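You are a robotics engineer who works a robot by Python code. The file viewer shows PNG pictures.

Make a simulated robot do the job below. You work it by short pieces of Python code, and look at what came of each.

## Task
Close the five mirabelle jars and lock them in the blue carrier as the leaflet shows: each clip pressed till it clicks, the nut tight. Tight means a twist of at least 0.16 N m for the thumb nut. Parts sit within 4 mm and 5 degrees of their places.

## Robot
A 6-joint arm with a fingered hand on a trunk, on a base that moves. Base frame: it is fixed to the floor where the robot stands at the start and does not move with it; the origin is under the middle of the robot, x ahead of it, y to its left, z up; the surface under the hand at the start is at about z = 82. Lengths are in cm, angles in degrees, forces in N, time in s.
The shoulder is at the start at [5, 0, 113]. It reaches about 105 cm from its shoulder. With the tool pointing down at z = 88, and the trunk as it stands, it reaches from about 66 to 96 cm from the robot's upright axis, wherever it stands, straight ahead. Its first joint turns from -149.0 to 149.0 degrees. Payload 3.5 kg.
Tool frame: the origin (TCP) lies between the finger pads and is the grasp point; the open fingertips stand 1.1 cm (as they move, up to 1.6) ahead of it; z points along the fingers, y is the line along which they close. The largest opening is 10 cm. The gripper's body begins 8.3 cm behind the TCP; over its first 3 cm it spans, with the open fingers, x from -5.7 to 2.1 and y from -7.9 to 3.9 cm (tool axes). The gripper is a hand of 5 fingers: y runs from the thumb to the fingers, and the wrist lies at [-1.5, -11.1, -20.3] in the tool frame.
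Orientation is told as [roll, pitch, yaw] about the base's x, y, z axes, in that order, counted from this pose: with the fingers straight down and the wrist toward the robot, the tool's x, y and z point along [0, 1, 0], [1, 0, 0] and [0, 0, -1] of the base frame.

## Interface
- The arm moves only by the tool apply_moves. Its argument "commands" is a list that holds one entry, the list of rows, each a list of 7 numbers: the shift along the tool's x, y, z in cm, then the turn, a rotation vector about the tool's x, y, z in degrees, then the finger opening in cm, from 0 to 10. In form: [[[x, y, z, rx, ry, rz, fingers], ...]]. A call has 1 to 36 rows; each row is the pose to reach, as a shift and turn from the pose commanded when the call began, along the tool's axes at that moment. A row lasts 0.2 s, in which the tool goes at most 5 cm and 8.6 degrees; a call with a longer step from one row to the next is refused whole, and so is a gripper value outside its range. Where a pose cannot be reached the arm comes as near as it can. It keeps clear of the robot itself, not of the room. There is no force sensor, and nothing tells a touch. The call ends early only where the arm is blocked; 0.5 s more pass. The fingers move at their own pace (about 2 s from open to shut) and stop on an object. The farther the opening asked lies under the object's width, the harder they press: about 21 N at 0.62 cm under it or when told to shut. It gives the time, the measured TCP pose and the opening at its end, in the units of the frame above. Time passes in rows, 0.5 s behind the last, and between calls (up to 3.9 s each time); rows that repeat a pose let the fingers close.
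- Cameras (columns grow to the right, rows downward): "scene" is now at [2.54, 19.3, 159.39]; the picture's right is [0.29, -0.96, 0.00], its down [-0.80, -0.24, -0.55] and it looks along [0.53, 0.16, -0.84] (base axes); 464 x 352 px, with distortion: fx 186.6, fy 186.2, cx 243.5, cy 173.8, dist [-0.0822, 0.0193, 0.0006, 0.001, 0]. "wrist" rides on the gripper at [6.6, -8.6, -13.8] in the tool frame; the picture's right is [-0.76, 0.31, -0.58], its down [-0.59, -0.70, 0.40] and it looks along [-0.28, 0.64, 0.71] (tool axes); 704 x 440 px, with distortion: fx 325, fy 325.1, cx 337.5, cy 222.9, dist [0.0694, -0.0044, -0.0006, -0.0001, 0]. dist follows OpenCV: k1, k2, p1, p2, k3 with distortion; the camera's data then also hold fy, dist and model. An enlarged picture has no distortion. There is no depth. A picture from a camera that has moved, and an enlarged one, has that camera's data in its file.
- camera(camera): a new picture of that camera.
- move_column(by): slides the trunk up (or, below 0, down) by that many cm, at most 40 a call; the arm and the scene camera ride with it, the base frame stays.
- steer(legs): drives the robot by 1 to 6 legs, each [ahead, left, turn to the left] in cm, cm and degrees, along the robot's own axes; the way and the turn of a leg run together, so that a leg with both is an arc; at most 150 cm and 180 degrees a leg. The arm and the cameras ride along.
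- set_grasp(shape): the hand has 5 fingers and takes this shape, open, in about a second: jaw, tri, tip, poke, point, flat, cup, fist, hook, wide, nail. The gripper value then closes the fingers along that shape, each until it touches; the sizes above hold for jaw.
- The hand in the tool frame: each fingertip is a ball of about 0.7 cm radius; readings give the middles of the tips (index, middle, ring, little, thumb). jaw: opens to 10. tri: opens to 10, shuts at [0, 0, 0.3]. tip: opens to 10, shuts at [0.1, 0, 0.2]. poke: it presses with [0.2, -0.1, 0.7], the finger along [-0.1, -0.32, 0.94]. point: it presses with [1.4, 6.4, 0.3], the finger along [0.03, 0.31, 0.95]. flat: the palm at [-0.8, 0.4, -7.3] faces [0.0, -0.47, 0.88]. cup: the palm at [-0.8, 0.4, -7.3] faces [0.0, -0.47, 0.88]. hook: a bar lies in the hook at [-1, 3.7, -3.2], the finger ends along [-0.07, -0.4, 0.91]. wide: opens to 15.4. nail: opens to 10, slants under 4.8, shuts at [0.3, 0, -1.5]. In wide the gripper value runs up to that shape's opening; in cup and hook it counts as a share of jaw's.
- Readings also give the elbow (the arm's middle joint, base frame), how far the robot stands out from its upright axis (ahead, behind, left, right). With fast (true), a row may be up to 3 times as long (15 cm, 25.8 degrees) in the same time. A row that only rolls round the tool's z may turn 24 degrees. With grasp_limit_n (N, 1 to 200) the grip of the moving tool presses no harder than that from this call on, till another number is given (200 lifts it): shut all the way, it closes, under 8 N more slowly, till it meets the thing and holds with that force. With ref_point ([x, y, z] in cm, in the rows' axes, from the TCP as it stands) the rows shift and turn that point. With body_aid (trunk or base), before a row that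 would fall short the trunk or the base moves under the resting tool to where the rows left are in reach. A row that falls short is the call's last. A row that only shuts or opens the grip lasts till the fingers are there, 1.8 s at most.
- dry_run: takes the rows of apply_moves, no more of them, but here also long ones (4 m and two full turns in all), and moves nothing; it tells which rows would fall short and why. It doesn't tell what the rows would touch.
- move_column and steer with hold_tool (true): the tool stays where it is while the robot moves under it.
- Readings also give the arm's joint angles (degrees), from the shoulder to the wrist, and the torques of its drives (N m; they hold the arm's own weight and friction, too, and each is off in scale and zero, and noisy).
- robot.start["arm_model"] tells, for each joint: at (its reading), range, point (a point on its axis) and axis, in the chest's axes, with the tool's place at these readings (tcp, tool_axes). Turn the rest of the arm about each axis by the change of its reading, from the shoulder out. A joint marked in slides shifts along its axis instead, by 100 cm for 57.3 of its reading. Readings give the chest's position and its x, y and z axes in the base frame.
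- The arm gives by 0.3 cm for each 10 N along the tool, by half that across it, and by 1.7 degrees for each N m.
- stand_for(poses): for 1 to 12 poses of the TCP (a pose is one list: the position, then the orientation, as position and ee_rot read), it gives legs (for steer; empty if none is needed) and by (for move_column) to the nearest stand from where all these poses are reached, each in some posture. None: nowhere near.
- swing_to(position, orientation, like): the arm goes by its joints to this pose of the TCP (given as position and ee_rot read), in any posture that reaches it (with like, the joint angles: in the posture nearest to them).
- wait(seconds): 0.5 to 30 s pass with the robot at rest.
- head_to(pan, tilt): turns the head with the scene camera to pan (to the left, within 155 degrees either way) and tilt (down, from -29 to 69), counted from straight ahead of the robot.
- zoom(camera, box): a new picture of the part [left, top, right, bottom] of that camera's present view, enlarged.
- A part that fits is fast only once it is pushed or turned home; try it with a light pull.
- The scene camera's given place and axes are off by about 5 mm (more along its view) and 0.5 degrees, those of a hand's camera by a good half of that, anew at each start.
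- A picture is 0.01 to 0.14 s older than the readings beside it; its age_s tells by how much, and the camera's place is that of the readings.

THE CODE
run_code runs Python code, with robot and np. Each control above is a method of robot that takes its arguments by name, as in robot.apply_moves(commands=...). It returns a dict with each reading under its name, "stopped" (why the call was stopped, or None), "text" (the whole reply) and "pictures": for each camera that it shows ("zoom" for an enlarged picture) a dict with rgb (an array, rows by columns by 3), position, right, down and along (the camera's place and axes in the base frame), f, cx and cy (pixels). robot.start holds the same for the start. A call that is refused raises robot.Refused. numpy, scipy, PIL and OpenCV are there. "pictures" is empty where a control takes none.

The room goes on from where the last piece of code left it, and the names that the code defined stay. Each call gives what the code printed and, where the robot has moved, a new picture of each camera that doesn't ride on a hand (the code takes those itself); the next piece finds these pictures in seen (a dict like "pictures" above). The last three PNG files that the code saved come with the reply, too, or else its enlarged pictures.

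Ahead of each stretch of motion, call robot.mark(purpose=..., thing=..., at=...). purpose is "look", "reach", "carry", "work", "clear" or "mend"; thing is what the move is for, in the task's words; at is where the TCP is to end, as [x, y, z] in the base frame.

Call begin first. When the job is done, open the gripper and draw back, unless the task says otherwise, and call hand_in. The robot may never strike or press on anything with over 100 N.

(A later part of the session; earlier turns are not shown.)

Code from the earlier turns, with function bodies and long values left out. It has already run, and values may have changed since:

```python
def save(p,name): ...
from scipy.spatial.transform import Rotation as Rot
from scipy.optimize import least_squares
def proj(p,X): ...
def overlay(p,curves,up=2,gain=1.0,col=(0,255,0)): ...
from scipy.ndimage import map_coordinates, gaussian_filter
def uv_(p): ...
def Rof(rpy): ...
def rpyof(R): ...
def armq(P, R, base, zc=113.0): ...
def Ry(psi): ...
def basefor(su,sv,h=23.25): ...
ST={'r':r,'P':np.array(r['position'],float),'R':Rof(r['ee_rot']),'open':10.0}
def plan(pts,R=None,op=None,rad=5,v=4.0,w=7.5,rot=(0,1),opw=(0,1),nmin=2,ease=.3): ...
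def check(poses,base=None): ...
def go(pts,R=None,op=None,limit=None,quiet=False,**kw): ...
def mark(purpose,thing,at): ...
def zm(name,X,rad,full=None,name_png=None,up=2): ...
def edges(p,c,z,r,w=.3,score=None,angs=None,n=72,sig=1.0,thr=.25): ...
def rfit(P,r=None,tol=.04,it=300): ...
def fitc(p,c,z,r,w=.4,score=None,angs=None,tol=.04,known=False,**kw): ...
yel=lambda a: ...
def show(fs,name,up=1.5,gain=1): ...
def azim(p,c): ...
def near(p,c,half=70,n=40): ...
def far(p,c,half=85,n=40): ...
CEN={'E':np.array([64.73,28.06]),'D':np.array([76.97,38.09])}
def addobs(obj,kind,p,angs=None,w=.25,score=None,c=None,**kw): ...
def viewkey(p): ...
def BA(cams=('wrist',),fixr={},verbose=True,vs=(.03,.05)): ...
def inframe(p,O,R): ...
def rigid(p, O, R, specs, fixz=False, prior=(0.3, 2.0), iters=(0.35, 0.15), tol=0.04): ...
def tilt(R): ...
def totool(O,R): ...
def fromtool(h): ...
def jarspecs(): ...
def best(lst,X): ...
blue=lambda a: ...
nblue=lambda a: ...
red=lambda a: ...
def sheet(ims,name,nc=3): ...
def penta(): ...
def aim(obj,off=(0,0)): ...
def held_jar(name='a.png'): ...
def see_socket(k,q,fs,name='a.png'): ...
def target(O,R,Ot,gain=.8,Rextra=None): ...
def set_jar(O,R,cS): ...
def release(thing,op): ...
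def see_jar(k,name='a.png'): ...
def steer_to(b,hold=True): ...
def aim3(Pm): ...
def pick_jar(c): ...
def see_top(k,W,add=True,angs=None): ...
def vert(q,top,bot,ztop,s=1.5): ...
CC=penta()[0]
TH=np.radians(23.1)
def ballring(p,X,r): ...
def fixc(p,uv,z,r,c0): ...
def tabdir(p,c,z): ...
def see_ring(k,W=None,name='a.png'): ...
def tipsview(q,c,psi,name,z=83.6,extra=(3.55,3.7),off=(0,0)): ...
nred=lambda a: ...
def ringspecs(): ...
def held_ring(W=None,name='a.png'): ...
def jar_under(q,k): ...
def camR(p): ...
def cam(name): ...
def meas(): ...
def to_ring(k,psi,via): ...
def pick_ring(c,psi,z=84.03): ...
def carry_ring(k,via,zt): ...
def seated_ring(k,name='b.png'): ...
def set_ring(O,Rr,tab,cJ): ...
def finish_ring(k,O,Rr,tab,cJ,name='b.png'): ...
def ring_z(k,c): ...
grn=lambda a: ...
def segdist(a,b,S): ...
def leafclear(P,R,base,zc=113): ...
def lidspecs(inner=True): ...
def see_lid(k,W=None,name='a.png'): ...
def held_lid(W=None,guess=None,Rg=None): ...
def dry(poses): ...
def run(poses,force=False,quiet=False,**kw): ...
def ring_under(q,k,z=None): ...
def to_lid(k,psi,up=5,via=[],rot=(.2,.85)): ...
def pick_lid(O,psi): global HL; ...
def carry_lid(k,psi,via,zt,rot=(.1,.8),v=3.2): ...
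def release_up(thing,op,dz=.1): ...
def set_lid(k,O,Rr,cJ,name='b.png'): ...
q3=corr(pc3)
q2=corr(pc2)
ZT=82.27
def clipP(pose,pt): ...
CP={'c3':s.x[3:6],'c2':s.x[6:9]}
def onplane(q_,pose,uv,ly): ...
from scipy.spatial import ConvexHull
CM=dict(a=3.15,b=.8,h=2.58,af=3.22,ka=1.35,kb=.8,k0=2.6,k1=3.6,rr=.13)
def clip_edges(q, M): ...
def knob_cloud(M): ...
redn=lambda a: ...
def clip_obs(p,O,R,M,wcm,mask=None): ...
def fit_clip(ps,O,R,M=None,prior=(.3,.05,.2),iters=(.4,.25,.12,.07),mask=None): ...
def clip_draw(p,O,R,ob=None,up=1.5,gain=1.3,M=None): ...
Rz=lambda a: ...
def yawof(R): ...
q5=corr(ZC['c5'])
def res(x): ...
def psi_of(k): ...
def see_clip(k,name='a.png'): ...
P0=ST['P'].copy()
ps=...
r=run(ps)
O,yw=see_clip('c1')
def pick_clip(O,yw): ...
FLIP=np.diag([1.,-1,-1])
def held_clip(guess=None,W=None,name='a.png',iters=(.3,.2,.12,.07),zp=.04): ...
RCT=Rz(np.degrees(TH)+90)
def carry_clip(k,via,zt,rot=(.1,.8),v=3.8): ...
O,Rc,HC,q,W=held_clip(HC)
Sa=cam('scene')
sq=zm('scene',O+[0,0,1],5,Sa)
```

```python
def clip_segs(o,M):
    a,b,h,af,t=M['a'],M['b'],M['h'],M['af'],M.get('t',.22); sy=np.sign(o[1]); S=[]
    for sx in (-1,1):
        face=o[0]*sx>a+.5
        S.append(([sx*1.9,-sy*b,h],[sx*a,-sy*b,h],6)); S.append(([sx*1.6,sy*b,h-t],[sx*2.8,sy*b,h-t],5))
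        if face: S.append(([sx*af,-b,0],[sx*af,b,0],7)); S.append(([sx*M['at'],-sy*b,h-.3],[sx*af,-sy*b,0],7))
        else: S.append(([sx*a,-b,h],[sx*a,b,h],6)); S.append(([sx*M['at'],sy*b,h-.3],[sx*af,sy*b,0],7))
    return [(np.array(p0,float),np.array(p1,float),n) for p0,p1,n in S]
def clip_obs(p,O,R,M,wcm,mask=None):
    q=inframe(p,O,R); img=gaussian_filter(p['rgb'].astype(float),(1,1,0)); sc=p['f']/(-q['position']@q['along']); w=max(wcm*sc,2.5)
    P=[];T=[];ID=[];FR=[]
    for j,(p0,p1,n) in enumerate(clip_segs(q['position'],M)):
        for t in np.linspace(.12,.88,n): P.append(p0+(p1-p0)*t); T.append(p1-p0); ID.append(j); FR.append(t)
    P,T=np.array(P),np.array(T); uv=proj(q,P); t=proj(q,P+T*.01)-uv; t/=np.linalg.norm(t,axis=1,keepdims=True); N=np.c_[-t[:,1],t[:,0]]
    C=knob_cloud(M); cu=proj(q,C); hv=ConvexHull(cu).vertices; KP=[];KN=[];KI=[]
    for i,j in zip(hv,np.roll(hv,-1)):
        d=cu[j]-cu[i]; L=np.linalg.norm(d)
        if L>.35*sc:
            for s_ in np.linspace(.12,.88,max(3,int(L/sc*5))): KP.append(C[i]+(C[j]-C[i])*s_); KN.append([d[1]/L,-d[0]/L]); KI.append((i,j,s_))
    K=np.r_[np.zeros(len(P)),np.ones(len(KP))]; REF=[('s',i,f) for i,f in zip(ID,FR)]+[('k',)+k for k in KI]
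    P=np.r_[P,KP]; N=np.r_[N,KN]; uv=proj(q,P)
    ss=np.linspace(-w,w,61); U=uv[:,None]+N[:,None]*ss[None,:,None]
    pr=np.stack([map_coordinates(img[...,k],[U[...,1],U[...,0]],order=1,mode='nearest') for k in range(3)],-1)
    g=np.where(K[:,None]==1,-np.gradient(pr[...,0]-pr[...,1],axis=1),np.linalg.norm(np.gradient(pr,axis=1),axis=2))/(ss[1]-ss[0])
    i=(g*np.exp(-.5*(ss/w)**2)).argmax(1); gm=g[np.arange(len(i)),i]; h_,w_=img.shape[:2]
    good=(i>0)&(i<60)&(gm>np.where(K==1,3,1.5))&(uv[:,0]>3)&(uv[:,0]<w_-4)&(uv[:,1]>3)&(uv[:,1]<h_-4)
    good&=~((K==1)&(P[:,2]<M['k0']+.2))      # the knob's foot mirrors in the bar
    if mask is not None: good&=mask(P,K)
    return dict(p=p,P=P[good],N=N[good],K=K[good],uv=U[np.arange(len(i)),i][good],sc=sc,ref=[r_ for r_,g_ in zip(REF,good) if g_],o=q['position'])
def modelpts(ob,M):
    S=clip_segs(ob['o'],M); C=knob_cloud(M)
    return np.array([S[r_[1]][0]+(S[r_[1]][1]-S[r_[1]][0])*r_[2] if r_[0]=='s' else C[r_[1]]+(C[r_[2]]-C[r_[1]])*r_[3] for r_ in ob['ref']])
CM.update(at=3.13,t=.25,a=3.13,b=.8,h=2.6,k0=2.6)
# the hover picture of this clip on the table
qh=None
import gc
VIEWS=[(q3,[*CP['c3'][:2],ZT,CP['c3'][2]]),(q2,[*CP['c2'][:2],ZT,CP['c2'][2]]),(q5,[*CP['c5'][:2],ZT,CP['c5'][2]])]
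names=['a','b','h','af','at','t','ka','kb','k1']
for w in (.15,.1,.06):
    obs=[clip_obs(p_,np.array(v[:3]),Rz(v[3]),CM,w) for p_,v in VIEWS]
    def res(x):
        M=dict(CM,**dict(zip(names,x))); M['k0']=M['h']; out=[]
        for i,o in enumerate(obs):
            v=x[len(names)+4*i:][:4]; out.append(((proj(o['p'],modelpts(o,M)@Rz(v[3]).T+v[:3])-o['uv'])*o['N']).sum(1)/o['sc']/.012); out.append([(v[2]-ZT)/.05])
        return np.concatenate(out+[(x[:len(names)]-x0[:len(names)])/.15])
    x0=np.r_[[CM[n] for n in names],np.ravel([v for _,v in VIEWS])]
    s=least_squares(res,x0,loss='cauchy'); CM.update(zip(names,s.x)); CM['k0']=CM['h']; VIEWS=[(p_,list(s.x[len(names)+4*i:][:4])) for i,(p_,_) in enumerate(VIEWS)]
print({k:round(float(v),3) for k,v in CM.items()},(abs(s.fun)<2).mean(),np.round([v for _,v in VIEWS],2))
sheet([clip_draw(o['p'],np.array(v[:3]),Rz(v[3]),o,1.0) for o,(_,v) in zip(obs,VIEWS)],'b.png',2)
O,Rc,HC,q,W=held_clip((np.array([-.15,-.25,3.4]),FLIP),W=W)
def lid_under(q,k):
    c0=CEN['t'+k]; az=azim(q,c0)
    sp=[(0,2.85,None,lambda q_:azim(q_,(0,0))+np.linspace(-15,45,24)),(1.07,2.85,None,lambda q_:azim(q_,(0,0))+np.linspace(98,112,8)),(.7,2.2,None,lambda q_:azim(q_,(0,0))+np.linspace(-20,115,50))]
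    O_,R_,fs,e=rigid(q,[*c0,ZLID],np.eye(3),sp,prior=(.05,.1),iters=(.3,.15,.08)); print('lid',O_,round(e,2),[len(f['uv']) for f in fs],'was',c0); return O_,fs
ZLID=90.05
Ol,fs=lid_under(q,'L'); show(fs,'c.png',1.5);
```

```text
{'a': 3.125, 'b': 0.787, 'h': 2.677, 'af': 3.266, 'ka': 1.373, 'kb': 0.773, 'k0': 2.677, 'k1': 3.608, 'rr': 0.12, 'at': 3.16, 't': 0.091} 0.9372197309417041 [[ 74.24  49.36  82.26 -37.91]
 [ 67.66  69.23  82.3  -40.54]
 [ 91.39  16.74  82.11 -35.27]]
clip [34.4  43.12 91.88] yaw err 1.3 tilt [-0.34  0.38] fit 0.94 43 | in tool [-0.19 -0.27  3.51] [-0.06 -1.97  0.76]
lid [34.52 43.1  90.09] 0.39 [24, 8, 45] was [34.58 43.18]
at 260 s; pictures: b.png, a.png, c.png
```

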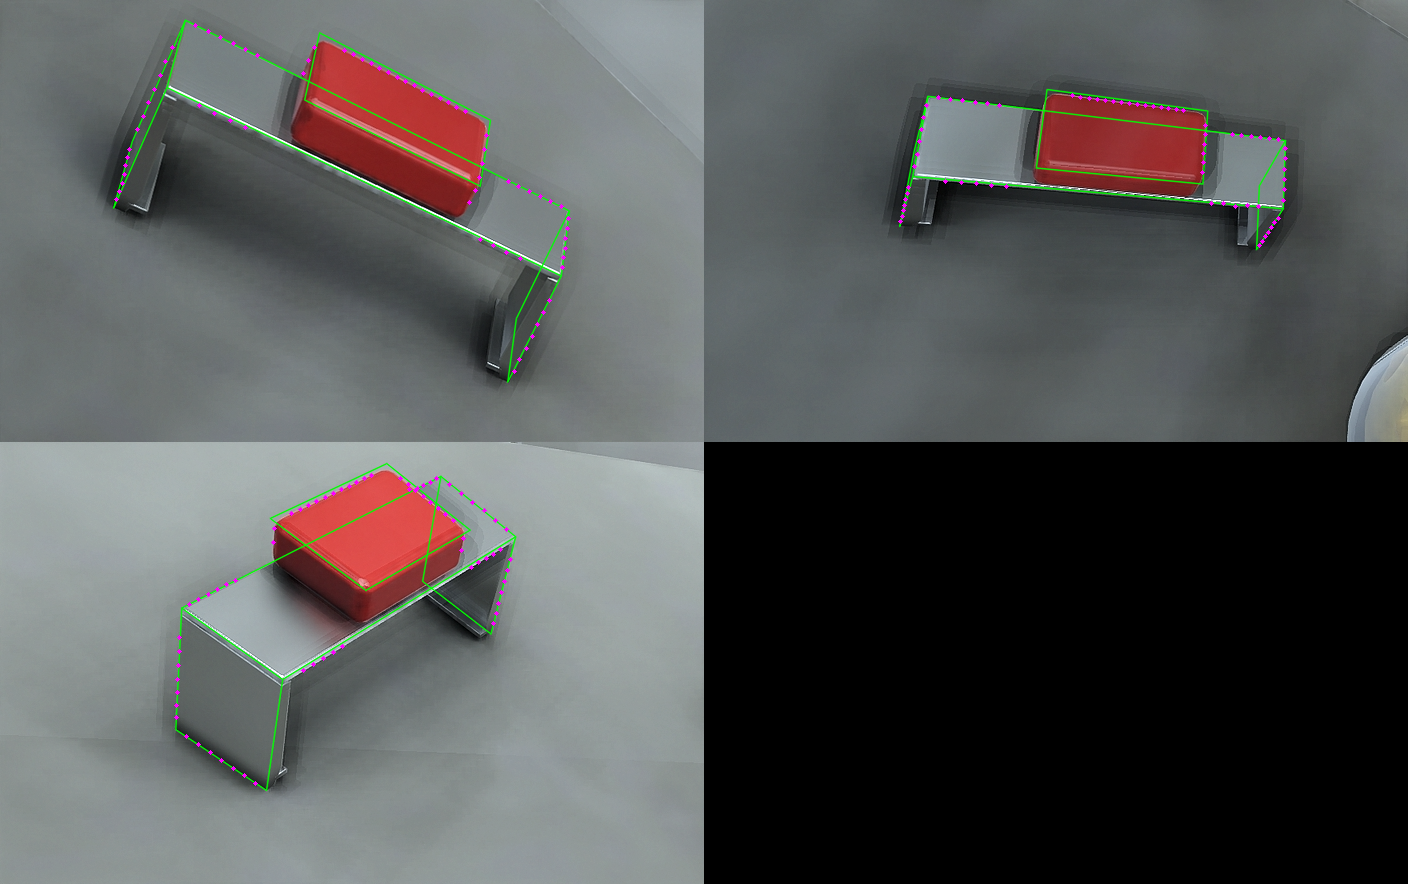

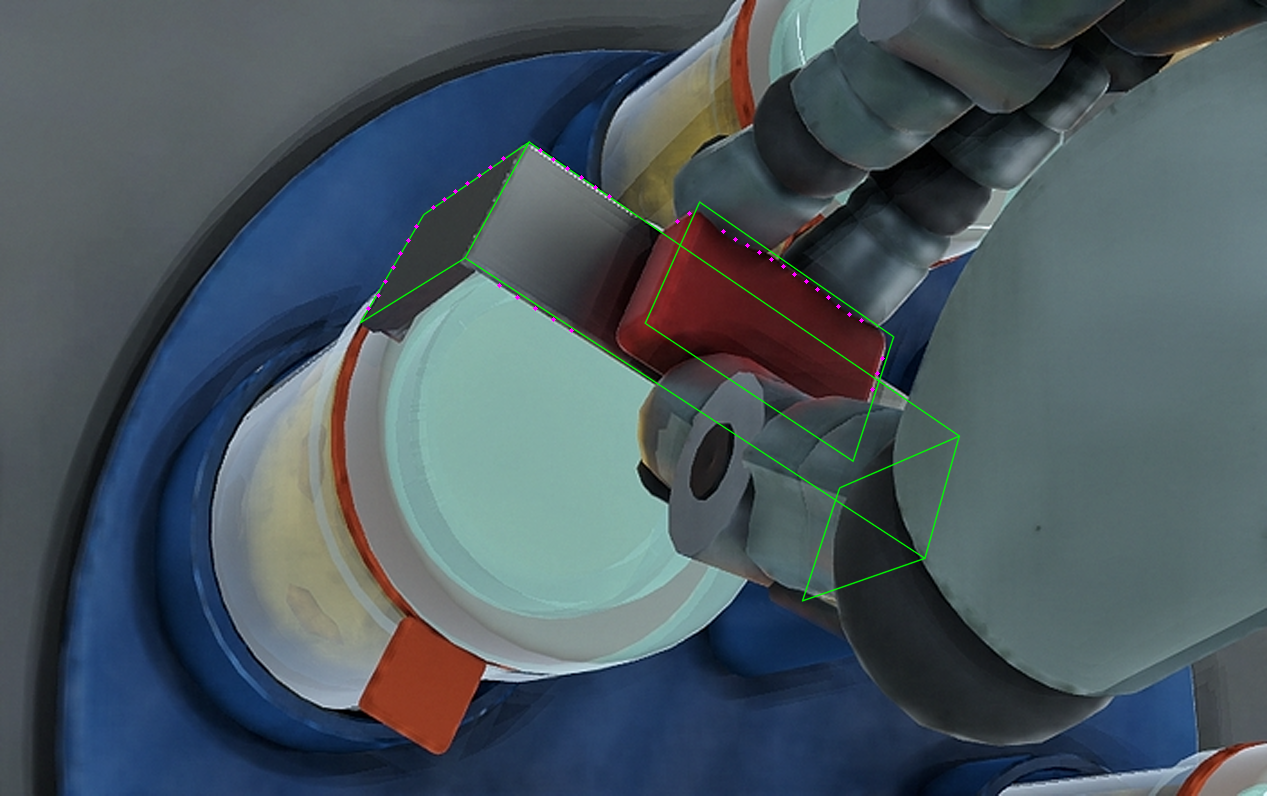

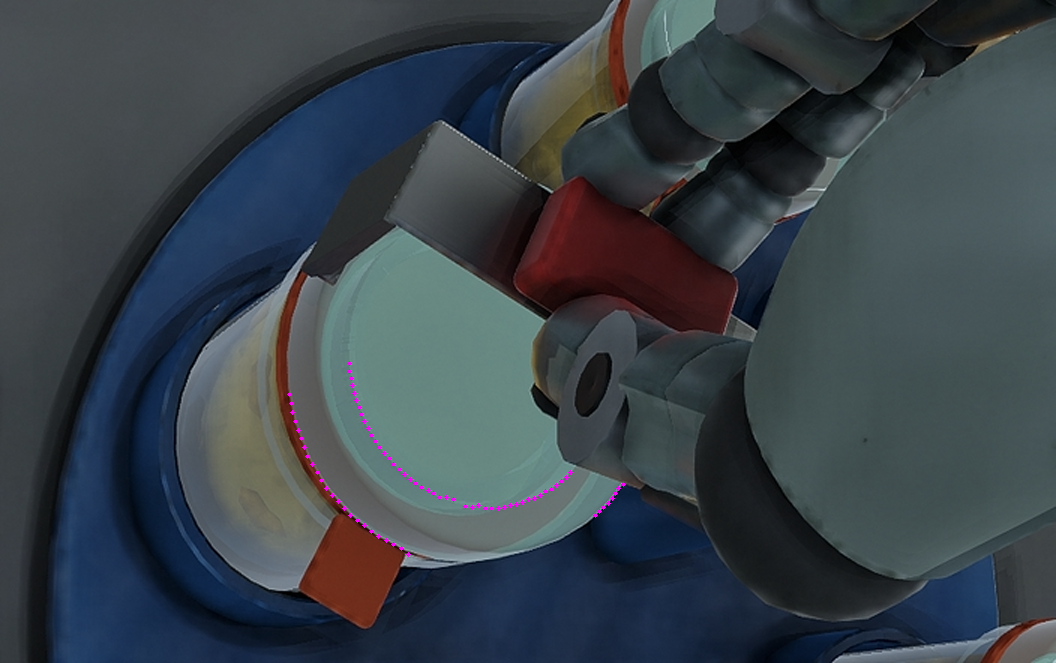

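```python
import inspect
O,Rc,HC,q,W=held_clip(HC)
Ol,fs=lid_under(q,'L')
save(overlay(W,[],1.5,1.2),'b.png')
print(CM, RCT, FLIP)
```

```text
clip [34.42 43.13 91.87] yaw err 1.3 tilt [-0.45  0.34] fit 0.94 43 | in tool [-0.19 -0.26  3.51] [-0.18 -1.98  0.71]
lid [34.52 43.1  90.09] 0.36 [24, 8, 44] was [34.58 43.18]
{'a': np.float64(3.1254968745148273), 'b': np.float64(0.7873405770132526), 'h': np.float64(2.677154972636921), 'af': np.float64(3.2664474319526935), 'ka': np.float64(1.3726664105274375), 'kb': np.float64(0.7729140182885769), 'k0': np.float64(2.677154972636921), 'k1': np.float64(3.60806189486455), 'rr': 0.12, 'at': np.float64(3.1598112935885974), 't': np.float64(0.09113051838772913)} [[-0.39 -0.92  0.  ]
 [ 0.92 -0.39  0.  ]
 [ 0.    0.    1.  ]] [[ 1.  0.  0.]
 [ 0. -1.  0.]
 [ 0.  0. -1.]]
at 260 s; pictures: a.png, b.png
```

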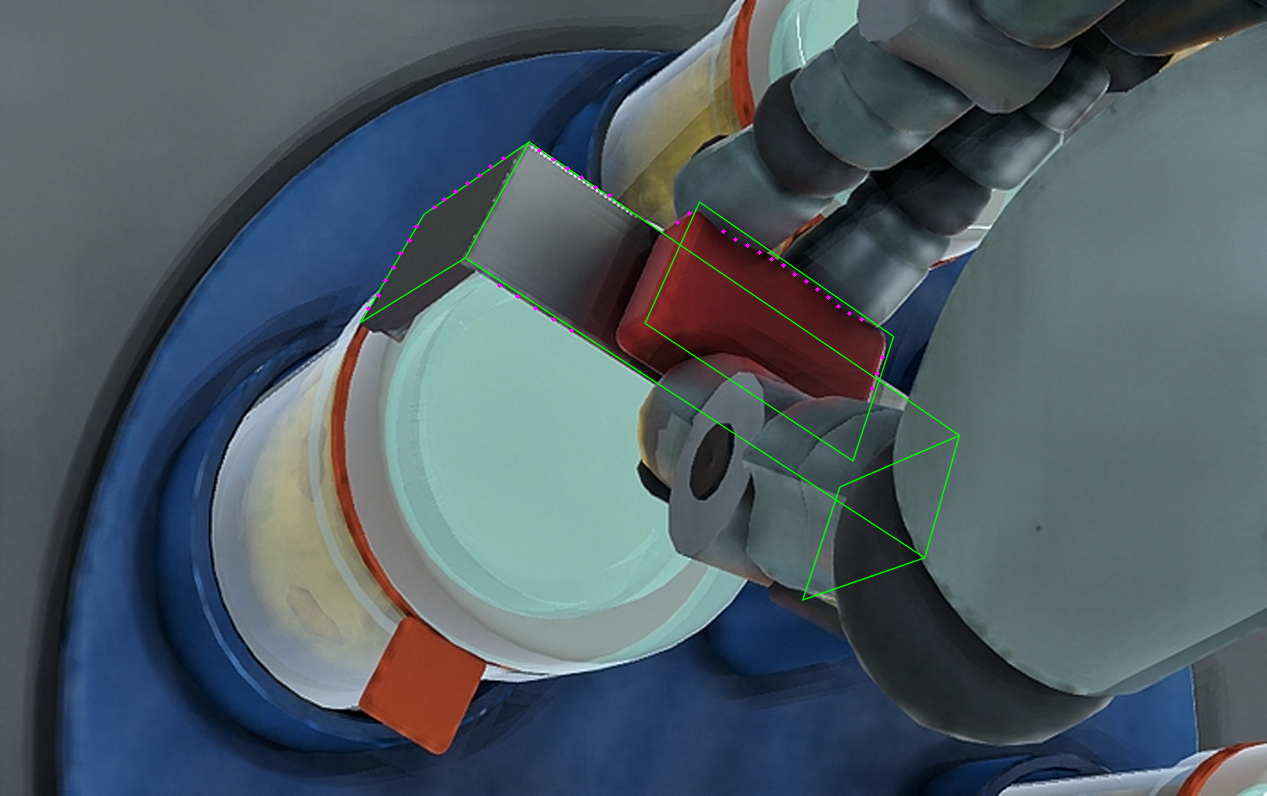

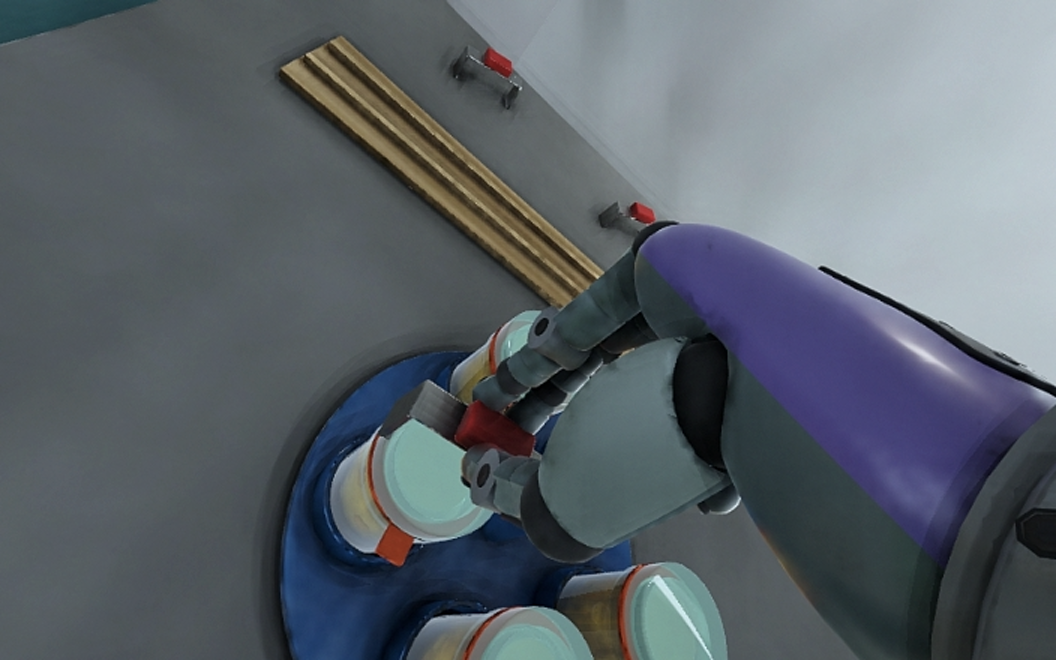

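```python
yerr=(yawof(Rc)-np.degrees(TH))%180-90
Pt,Rt=target(O,Rc,[*Ol[:2],90.3],Rextra=Rz(-yerr))
print(Pt,rpyof(Rt))
mark('work','clip',Pt-[0,0,1.5])
ps=plan([Pt+[0,0,1.1],Pt],Rt,v=.45,rad=.2,rot=(0,.4))
print(len(ps),check(ps))
r=run(ps)
O,Rc,h,q,W=held_clip(HC)
```

```text
[34.78 43.15 93.81] [ 2.05  0.04 23.85]
5 (np.True_, array([ 49.01, -58.96, -16.8 ,  30.5 ]), array([ 49.07, -57.69, -16.26,  32.09]))
t 261.6 pos [34.6, 43.23, 93.87] rot [2.2, 0.2, 23.9] open 0.94 | cmd [34.78 43.15 93.81] [ 2.05  0.04 23.85] | stop None q [-50.6, 91.5, 0.0, 0.6, -16.6, -58.1, 32.0] tq [-0.04, 13.6, -0.06, -0.12, -0.34, 0.85, -0.04] zc 113.05
clip [34.42 43.12 90.41] yaw err 0.1 tilt [ 0.36 -0.03] fit 0.96 42 | in tool [-0.16 -0.24  3.51] [ 0.07 -2.    0.65]
at 262 s; pictures: scene, a.png
```

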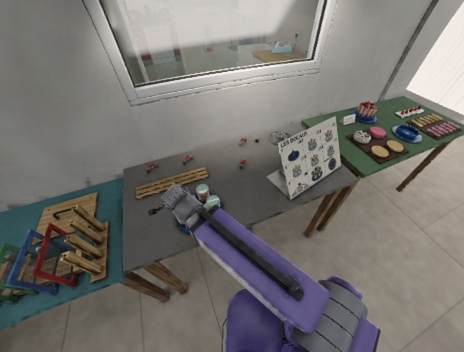

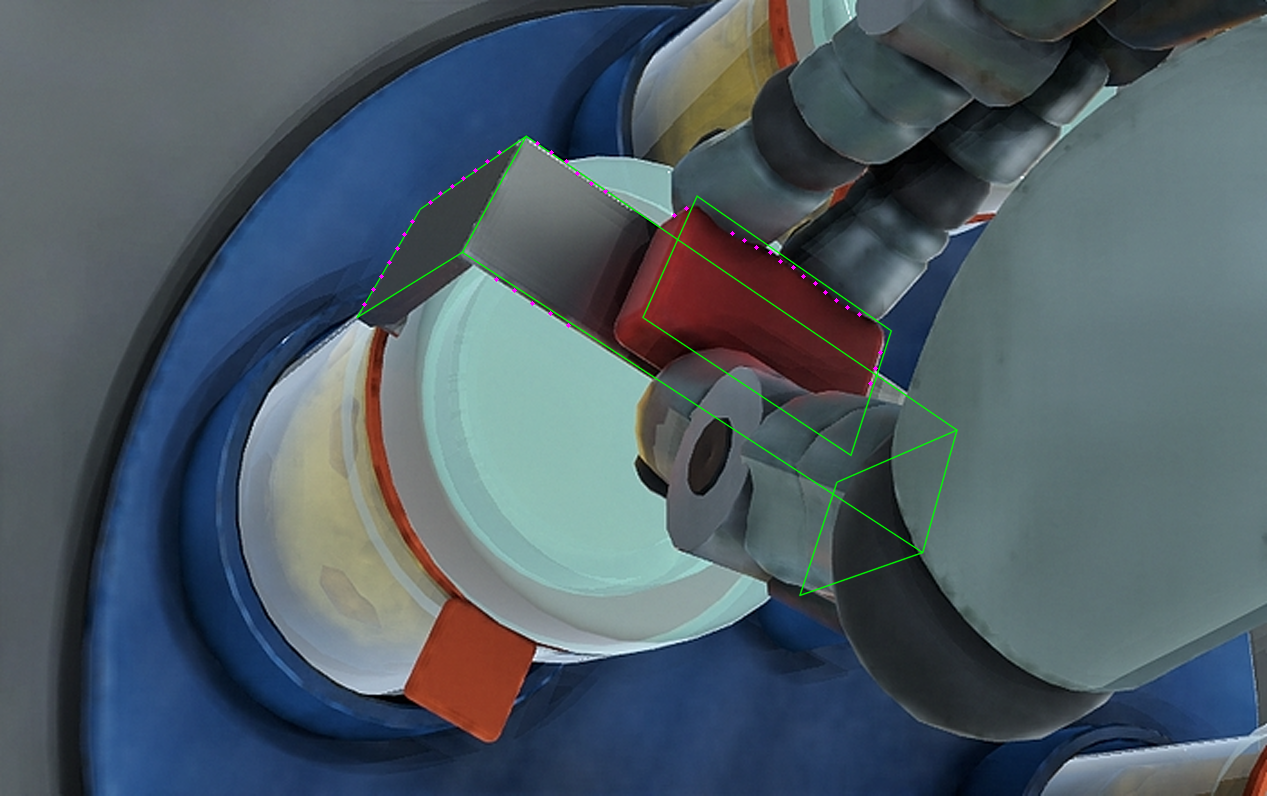

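```python
try:
    Ol2,fs=lid_under(q,'L')
except Exception as e: print(e)
P0=ST['P'].copy()
Pt=P0+[0.04,0,-1.65]
mark('work','clip',Pt)
r=run(plan([Pt],v=.4,ease=.15))
O,Rc,h,q,W=held_clip(h,zp=.1)
```

```text
lid [34.48 43.13 90.07] 0.41 [24, 41] was [34.58 43.18]
t 262.9 pos [34.66, 43.22, 92.42] rot [2.2, 0.1, 23.9] open 0.85 | cmd [34.82 43.15 92.16] [ 2.05  0.04 23.85] | stop None q [-50.6, 89.7, 0.0, 0.6, -16.9, -56.3, 32.6] tq [0.49, 11.02, -0.11, -0.45, -0.36, 0.32, -0.04] zc 113.06
clip [34.45 42.97 88.96] yaw err 0.4 tilt [ 0.15 -0.41] fit 0.98 42 | in tool [-0.18 -0.25  3.49] [-0.16 -1.73  0.32]
at 263 s; pictures: scene, a.png
```

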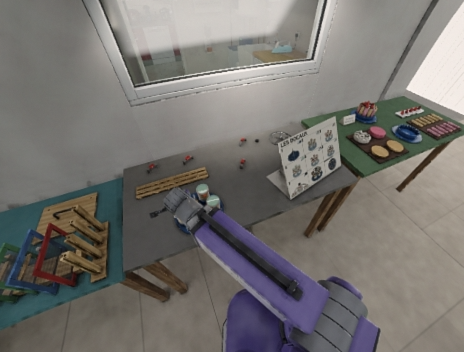

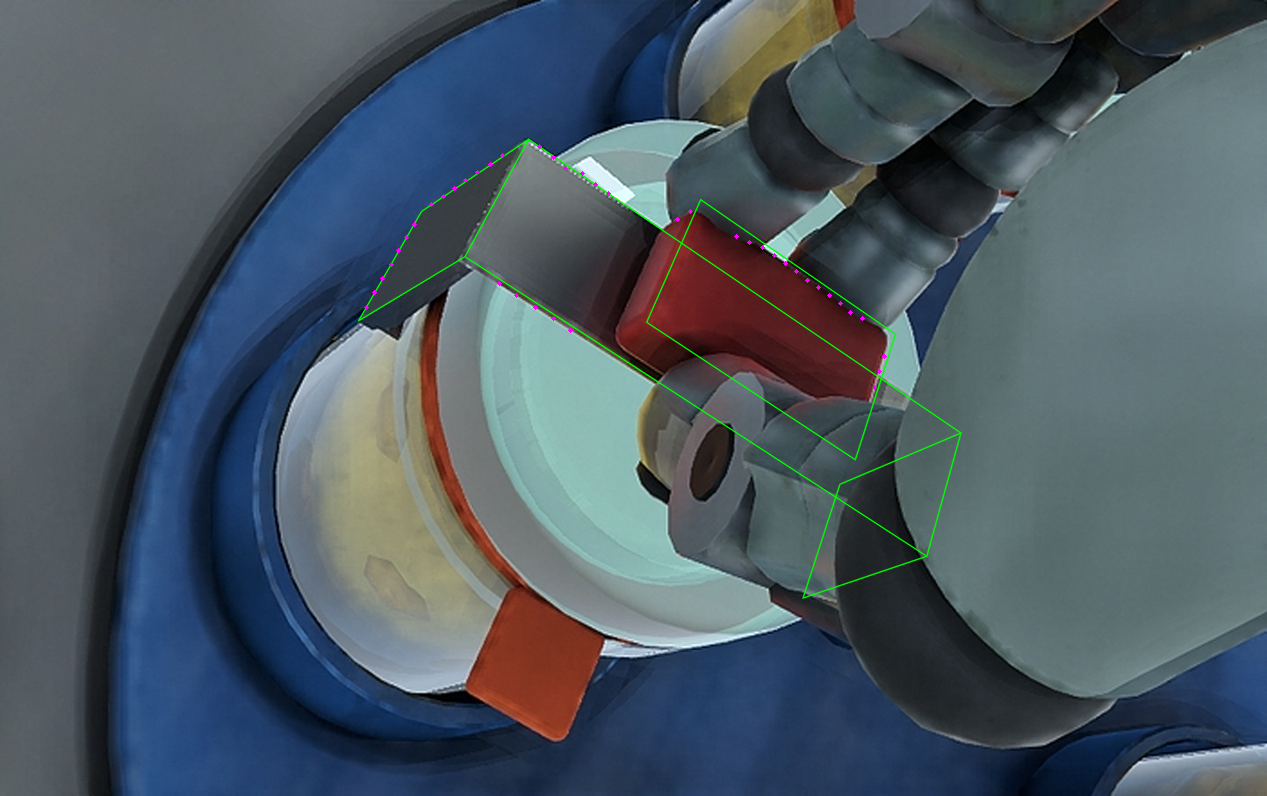

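```python
Pt=ST['P']+[0,0,-.5]
mark('work','clip',Pt)
r=run(plan([Pt],v=.25,ease=0))
O,Rc,h,q,W=held_clip(h,zp=.1)
print(r['fingertips'])
```

```text
t 263.5 pos [34.66, 43.23, 92.38] rot [2.2, 0.0, 23.9] open 0.89 | cmd [34.82 43.15 91.66] [ 2.05  0.04 23.85] | stop None q [-50.6, 89.5, 0.0, 0.6, -17.0, -56.1, 32.7] tq [0.1, 4.32, 0.25, -0.6, 0.26, -0.86, -0.27] zc 112.94
clip [34.59 43.11 88.85] yaw err 0.5 tilt [-0.14 -0.37] fit 0.94 43 | in tool [-0.17 -0.2   3.5 ] [-0.28 -1.89  0.24]
[[1.05, 1.03, 0.31], [-0.9, 1.07, 0.3], [-2.31, -1.88, -5.49], [-3.14, -1.71, -6.23], [0.06, -1.36, 0.2]]
at 264 s; pictures: scene, a.png
```

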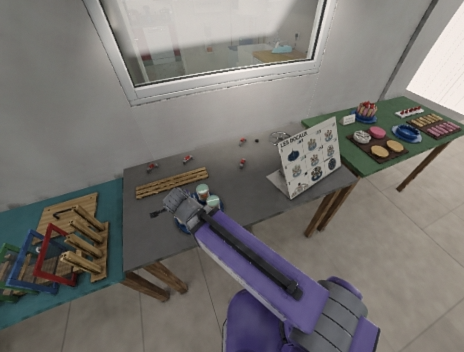

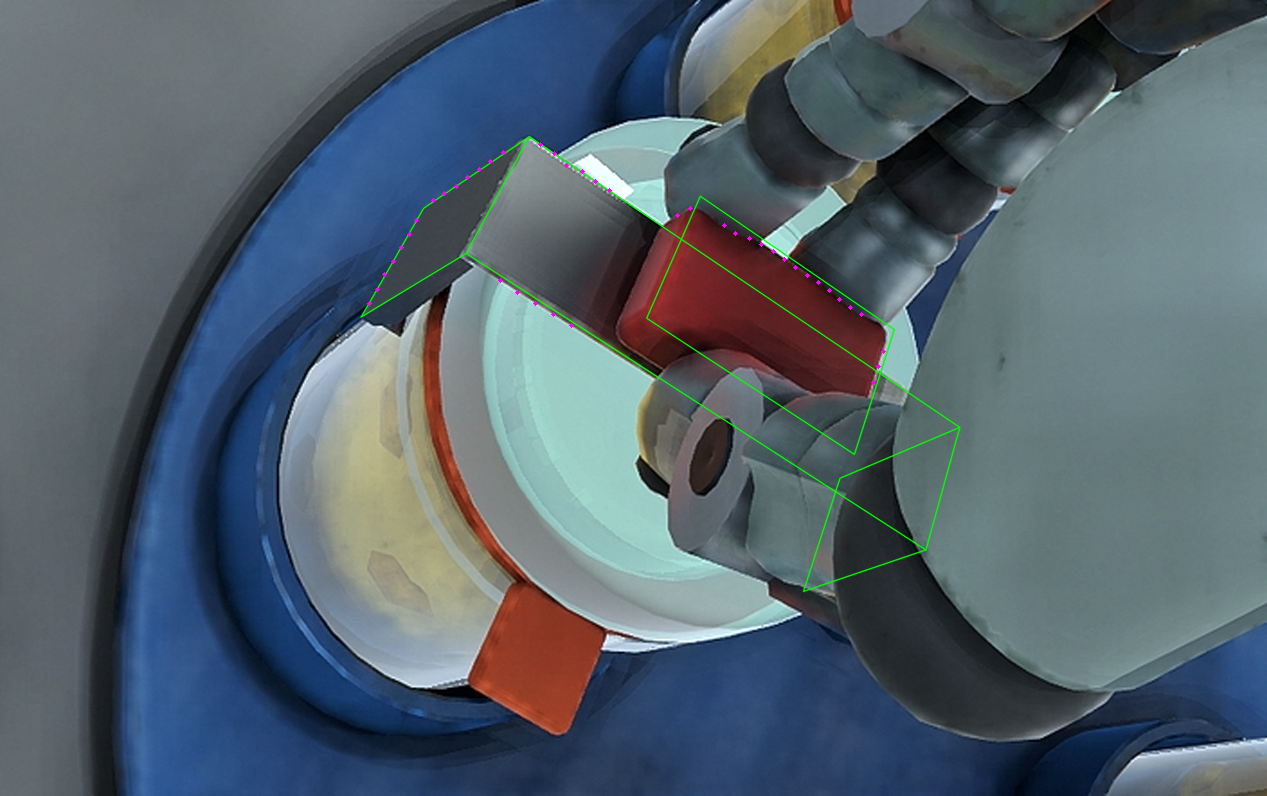

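```python
qp=q; Wp=W
Pt=ST['P']+[0,0,1.15]
mark('work','clip',Pt)
r=run(plan([Pt],v=.4,ease=0))
O,Rc,h,q,W=held_clip(h,zp=.1)
```

```text
t 264.4 pos [34.84, 43.33, 92.76] rot [2.1, 0.3, 23.8] open 0.85 | cmd [34.82 43.15 92.81] [ 2.05  0.04 23.85] | stop None q [-50.6, 90.2, 0.0, 0.6, -16.8, -56.9, 32.4] tq [-0.19, 15.64, -0.08, -0.75, -0.39, 0.97, -0.13] zc 113.01
clip [34.52 43.15 89.25] yaw err 0.7 tilt [ 0.13 -0.82] fit 0.96 43 | in tool [-0.13 -0.28  3.54] [-0.46 -1.29  0.06]
at 264 s; pictures: scene, a.png
```

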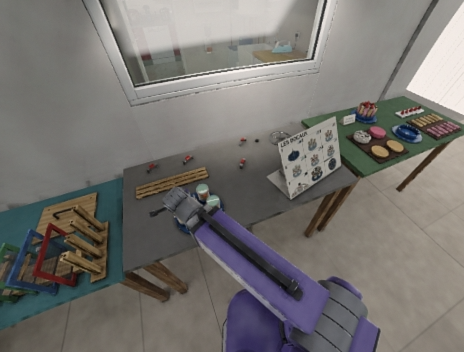

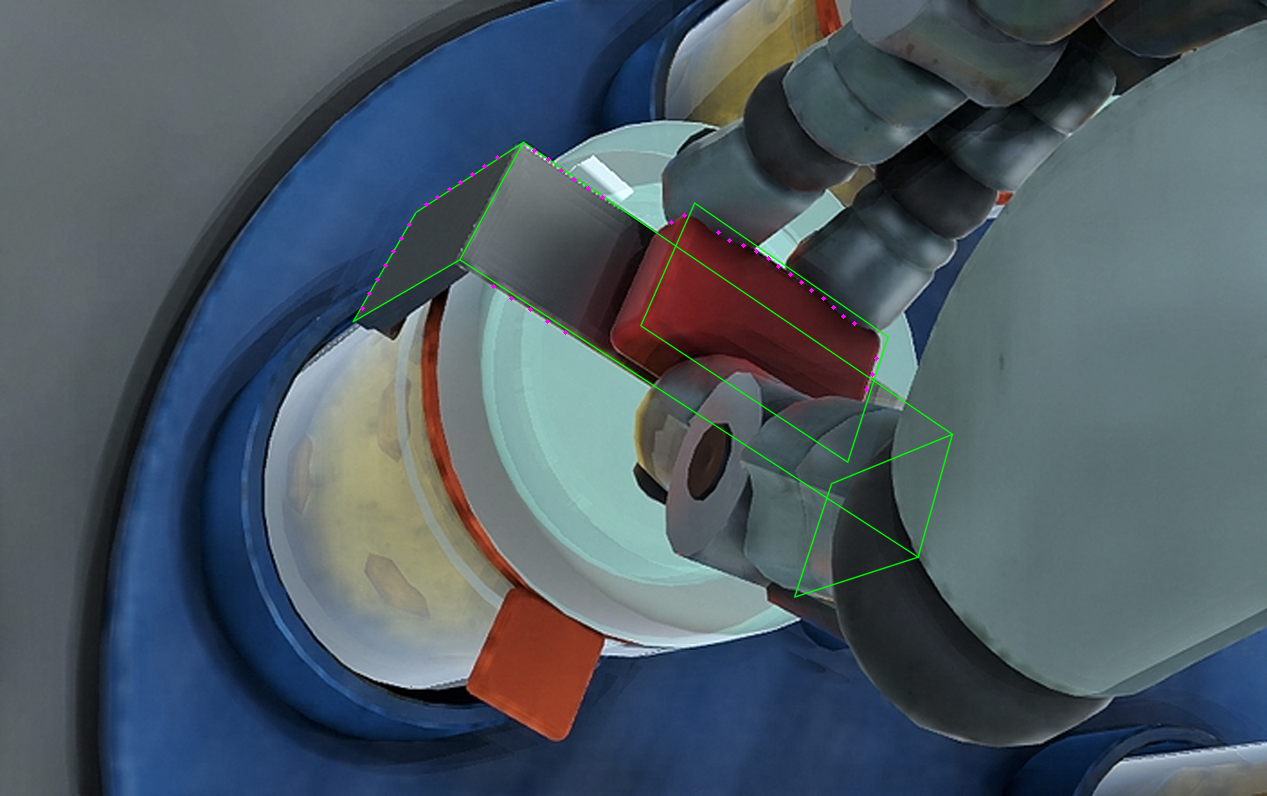

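```python
Pt=ST['P']+[0,0,-.5]
mark('work','clip',Pt)
r=run(plan([Pt],v=.3,ease=0))
P0=ST['P'].copy(); mark('clear','clip',[P0[0],P0[1],99.5])
ps=[(P0,ST['R'],3.2)]; 
r=run(ps)
W=cam('wrist'); q=zm('wrist',[*CEN['tL'],90.5],4.6,W); 
O,Rc,ob,e=fit_clip(q,[34.5,43.1,88.9],Rc,prior=(.2,.1,2),iters=(.3,.2,.12,.07),mask=lambda P,K:(P[:,0]>.75)|((K==1)&(P[:,1]<0)))
print(O,(yawof(Rc)-np.degrees(TH))%180-90,tilt(Rc),e); save(clip_draw(q,O,Rc,ob[0],1.8),'a.png')
```

```text
t 265.1 pos [34.71, 43.31, 92.49] rot [2.1, 0.3, 23.8] open 0.85 | cmd [34.82 43.15 92.31] [ 2.05  0.04 23.85] | stop None q [-50.5, 89.7, 0.0, 0.6, -16.9, -56.4, 32.5] tq [0.64, 13.8, -0.15, -0.4, -0.47, 0.8, -0.06] zc 113.03
t 266.9 pos [34.73, 43.24, 92.45] rot [2.1, 0.2, 23.8] open 3.26 | cmd [34.82 43.15 92.31] [ 2.05  0.04 23.85] | stop None q [-50.5, 89.7, 0.0, 0.6, -16.9, -56.4, 32.5] tq [-0.06, 13.6, -0.29, -1.05, -0.22, 0.36, -0.11] zc 113.03
[34.51 43.06 88.87] 1.2374057199003516 [ 0.34 -0.29] 1.0
at 267 s; pictures: scene, a.png
```

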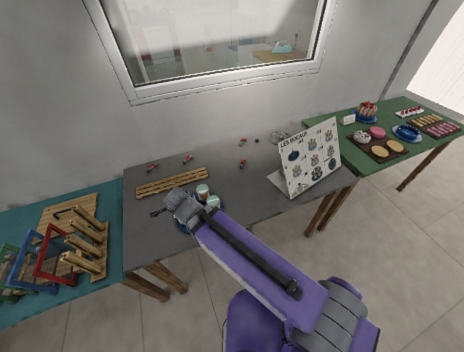

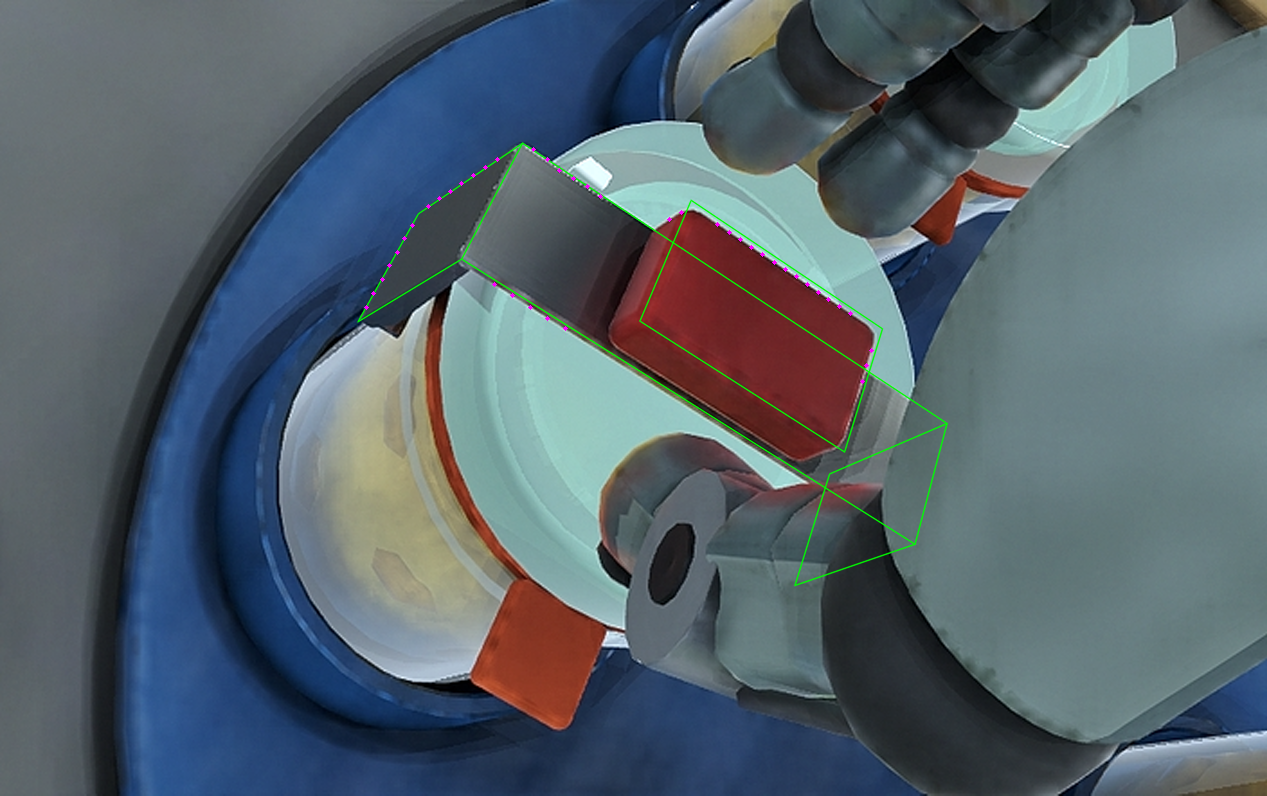

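```python
P0=ST['P'].copy()
bB=basefor(1,-8,0); print(bB, ST['r']['robot x, y, heading'])
c=CP['c4']; print(c, psi_of('c4'))
Rt=Rof([0,0,c[2]-90]); print(rpyof(Rt))
Ph=np.array([c[0],c[1],88.8])
print(armq(Ph,Rt,bB),armq(Ph-[0,0,3],Rt,bB),leafclear(Ph,Rt,bB))
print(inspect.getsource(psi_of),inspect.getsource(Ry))
```

```text
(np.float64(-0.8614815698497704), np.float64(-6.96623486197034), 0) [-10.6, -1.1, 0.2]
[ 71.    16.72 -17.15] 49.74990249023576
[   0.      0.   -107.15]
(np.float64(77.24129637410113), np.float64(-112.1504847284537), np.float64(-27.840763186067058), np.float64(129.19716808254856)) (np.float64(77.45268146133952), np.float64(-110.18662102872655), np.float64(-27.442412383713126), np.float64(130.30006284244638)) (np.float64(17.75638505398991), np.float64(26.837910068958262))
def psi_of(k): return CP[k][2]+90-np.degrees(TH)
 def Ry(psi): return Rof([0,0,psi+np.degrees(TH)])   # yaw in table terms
at 267 s; pictures: none, as the robot has not moved
```

```python
def dry_from(base,poses):
    x,y,h=ST['r']['robot x, y, heading']; Rr=Rot.from_euler('z',h-base[2],degrees=True).as_matrix()
    ps=[(Rr@(np.asarray(P)-[base[0],base[1],0])+[x,y,0],Rr@R,o) for P,R,o in poses]
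    return dry(ps)
print([ (j['range']) for j in robot.start['arm_model']['joints']] if 'joints' in robot.start['arm_model'] else robot.start['arm_model'])
d=np.r_[np.array(bB[:2])-[-10.6,-1.1],0]
Pu=np.array([P0[0]+.6,P0[1]+.3,99.3])
way=[(Pu+d,ST['R'],3.2),((Pu+d+Ph)/2+[0,0,4],Rof([0,0,-40]),3.2),(Ph+[0,0,3],Rof([0,0,-100]),3.2),(Ph,Rt,3.2),(Ph-[0,0,3],Rt,3.2),(Ph+[-3,1,5],Rof([0,0,-100]),3.2),(np.r_[CEN['tBR'],98]+[8,-6,0],Rof([0,0,-20]),3.2),(np.r_[CEN['tBR'],95],Ry(0),3.2),(np.r_[CEN['tBR'],91.6],Ry(0),3.2)]
print(dry_from(bB,way))
for p in way: print(np.round(armq(p[0],p[1],bB),1),leafclear(p[0],p[1],bB))
```

```text
{'at': [-22.48, 110.25, 0.0, 8.32, -13.72, -75.8, 21.72], 'range': [[-147.0, 147.0], [38.0, 138.0], [0.0, 0.0], [0.0, 19.0], [-164.0, 164.0], [-115.0, 115.0], [-172.0, 172.0]], 'point': [[4.92, -0.12, -12.96], [4.92, -0.14, 0.04], [36.11, 12.76, 12.53], [50.43, 18.69, 18.27], [50.43, 18.69, 18.27], [59.1, 22.27, 21.74], [63.02, 22.28, 16.56]], 'axis': [[0.0008, 0.0012, -1.0], [0.3824, -0.924, -0.0008], [0.0, 0.0, 0.0], [0.8666, 0.3584, 0.3472], [0.8666, 0.3584, 0.3472], [0.2955, -0.9293, 0.2216], [0.6024, 0.0012, -0.7982]], 'slides': [False, False, False, True, False, False, False], 'tcp': [70.24, 23.8, 1.46], 'tool_axes': [[0.0, 1.0, 0.0015], [1.0, 0.0, 0.0007], [0.0007, 0.0015, -1.0]]}
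every row is in reach
fingertips at the last pose, as now bent (base frame): [[38.4, 43.5, 91.2], [39.3, 41.9, 91.2], [36.0, 39.0, 95.9], [36.5, 38.1, 96.8], [34.3, 40.9, 91.4]]
[ 50.1 -63.7 -15.6  29.7] (np.float64(38.14381072459461), np.float64(38.098970407885446))
[ 60.3 -89.3 -36.6  80.7] (np.float64(31.914984540962383), np.float64(28.28457862171235))
[  76.  -110.9  -30.7  121.9] (np.float64(18.605274285087688), np.float64(25.326073555997915))
[  77.2 -112.2  -27.8  129.2] (np.float64(17.75638505398991), np.float64(26.837910068958262))
[  77.5 -110.2  -27.4  130.3] (np.float64(17.660816802025156), np.float64(28.201477420249397))
[  73.8 -113.1  -30.4  122.7] (np.float64(20.459690501982035), np.float64(23.88442824972483))
[ 55.9 -79.5 -33.6  66.2] (np.float64(33.88654798297555), np.float64(30.648840098626994))
[ 49.5 -59.5 -17.3  29.6] (np.float64(36.108470414123914), np.float64(36.08028592537255))
[ 49.5 -55.8 -18.1  31. ] (np.float64(35.69233763817505), np.float64(36.117889974376794))
at 267 s; pictures: scene
```

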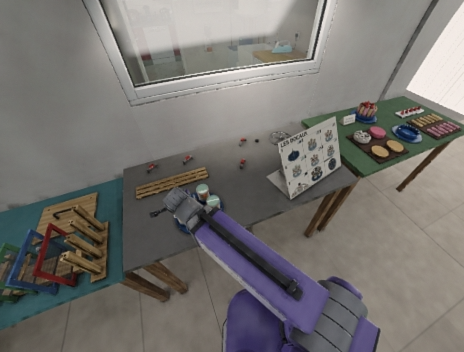

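```python
mark('clear','clip',Pu)
r=go([P0+[0,0,3],Pu],v=2.5,rad=2)
mark('reach','clip',Ph-[0,0,3.1])
r=steer_to(bB,hold=False)
```

```text
t 268.2 pos [35.49, 43.59, 99.31] rot [2.1, 0.3, 23.8] open 3.21 | cmd [35.42 43.45 99.3 ] [ 2.05  0.04 23.85] | stop None q [-50.2, 97.7, 0.0, 1.2, -15.4, -63.9, 29.6] tq [0.29, 14.61, -0.01, 3.48, -0.27, 0.75, -0.11] zc 113.03
t: 269.7
position: [45.02, 37.49, 99.27]
ee_rot: [2.1, 0.3, 23.8]
opening: 3.22
shape: tri
fingertips: [[0.84, 2.27, 0.42], [-0.93, 2.29, 0.44], [-2.35, -1.62, -4.11], [-3.34, -1.54, -4.91], [0.1, -2.49, 0.24]]
joint angles: [-50.2, 97.7, 0.0, 1.2, -15.4, -63.9, 29.6]
joint torques: [0.46, 14.76, -0.39, 3.44, -0.27, 0.74, -0.13]
elbow: [29.05, 23.19, 118.35]
trunk travel left (down, up): [-62.5, 8.5]
robot x, y, heading: [-0.7, -7.26, 0.0]
stands out: [52.0, 33.9, 48.3, 31.0]
chest position: [-1.01, -7.08, 112.96]
chest axes: [[1.0, -0.0008, -0.0004], [0.0008, 1.0, -0.0016], [0.0004, 0.0016, 1.0]]
head pan, tilt: [0.1, 48.0]
at 270 s; pictures: scene
```

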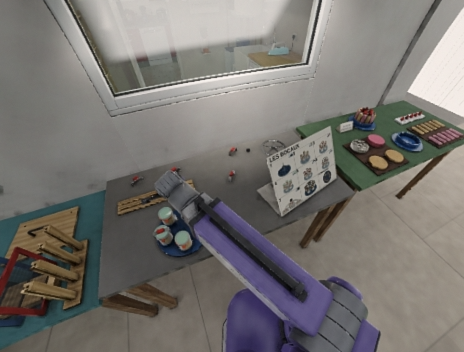

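```python
P0=ST['P'].copy(); print(P0,rpyof(ST['R']))
ST['open']=3.2
v1=P0+(Ph-P0)*.45; v1[2]=99.0
v2=Ph+[-1.5,1,3.5]
ps=plan([v1,v2,Ph],Rt,3.2,rad=[6,2.5],rot=(0.0,.95),v=4.0,w=8.3,ease=.2)
print(len(ps),check(ps),np.min([leafclear(p[0],p[1],ST['r']['robot x, y, heading']) for p in ps],0))
r=run(ps)
O,yw=see_clip('c4')
```

```text
[45.02 37.49 99.27] [ 2.1  0.3 23.8]
20 (np.True_, array([  50.27, -113.33,  -36.33,   31.71]), array([ 77.23, -64.49, -16.57, 129.42])) [17.65 25.05]
t 274.2 pos [70.96, 16.75, 88.81] rot [0.1, -0.2, -107.2] open 3.22 | cmd [71.   16.72 88.8 ] [   0.      0.   -107.15] | stop None q [-27.0, 87.2, 0.0, 16.8, -27.8, -112.4, 129.3] tq [-0.1, 19.6, -0.26, -2.4, -0.64, -0.39, -0.1] zc 112.96
c4 [71.21 16.78 82.16] -17.4 0.87 was [ 71.    16.72 -17.15]
at 274 s; pictures: scene, a.png
```

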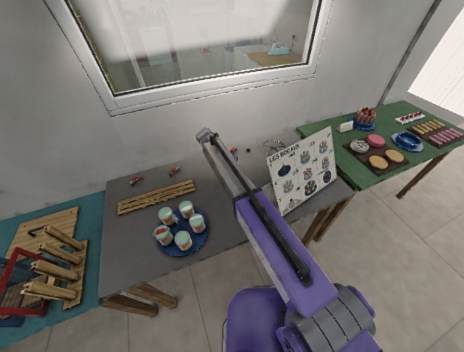

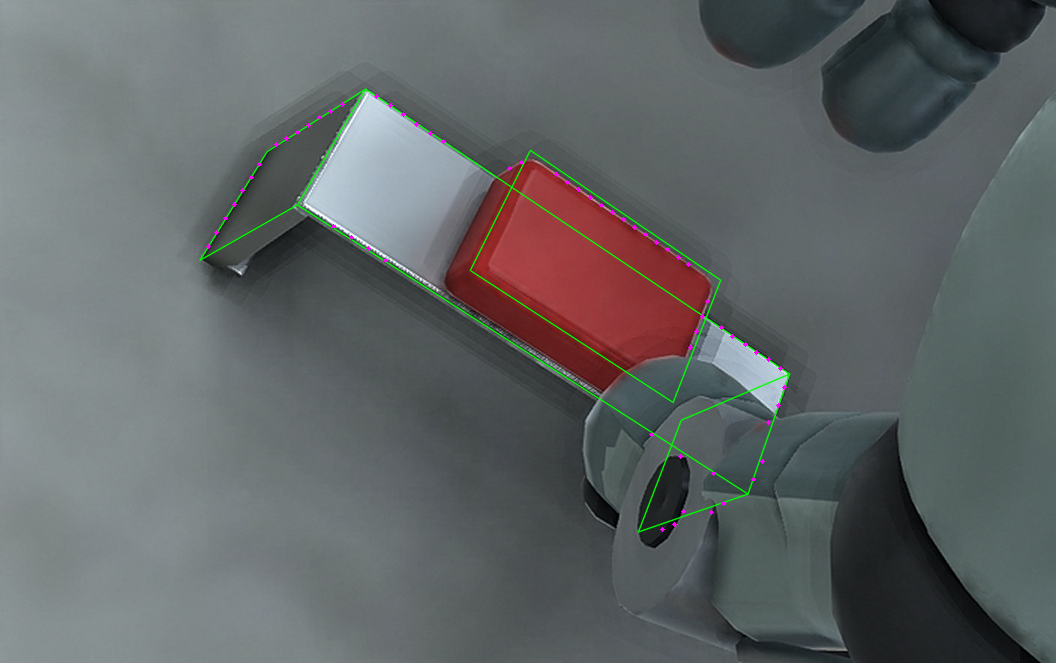

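```python
O4,yw4=O.copy(),yw
WB=cam('wrist'); save(overlay(WB,[],1.5,1.1),'a.png')
SB=cam('scene')
ZB={'wheel':zm('scene',[95,-9,83],10,SB),'nut':zm('scene',[93,7,83],4,SB),'car':zm('scene',[*CC[:2],90],12,SB)}
save(overlay(ZB['wheel'],[],2,1.2),'b.png'); save(overlay(ZB['car'],[],2,1.2),'c.png')
```

```text
at 274 s; pictures: a.png, b.png, c.png
```

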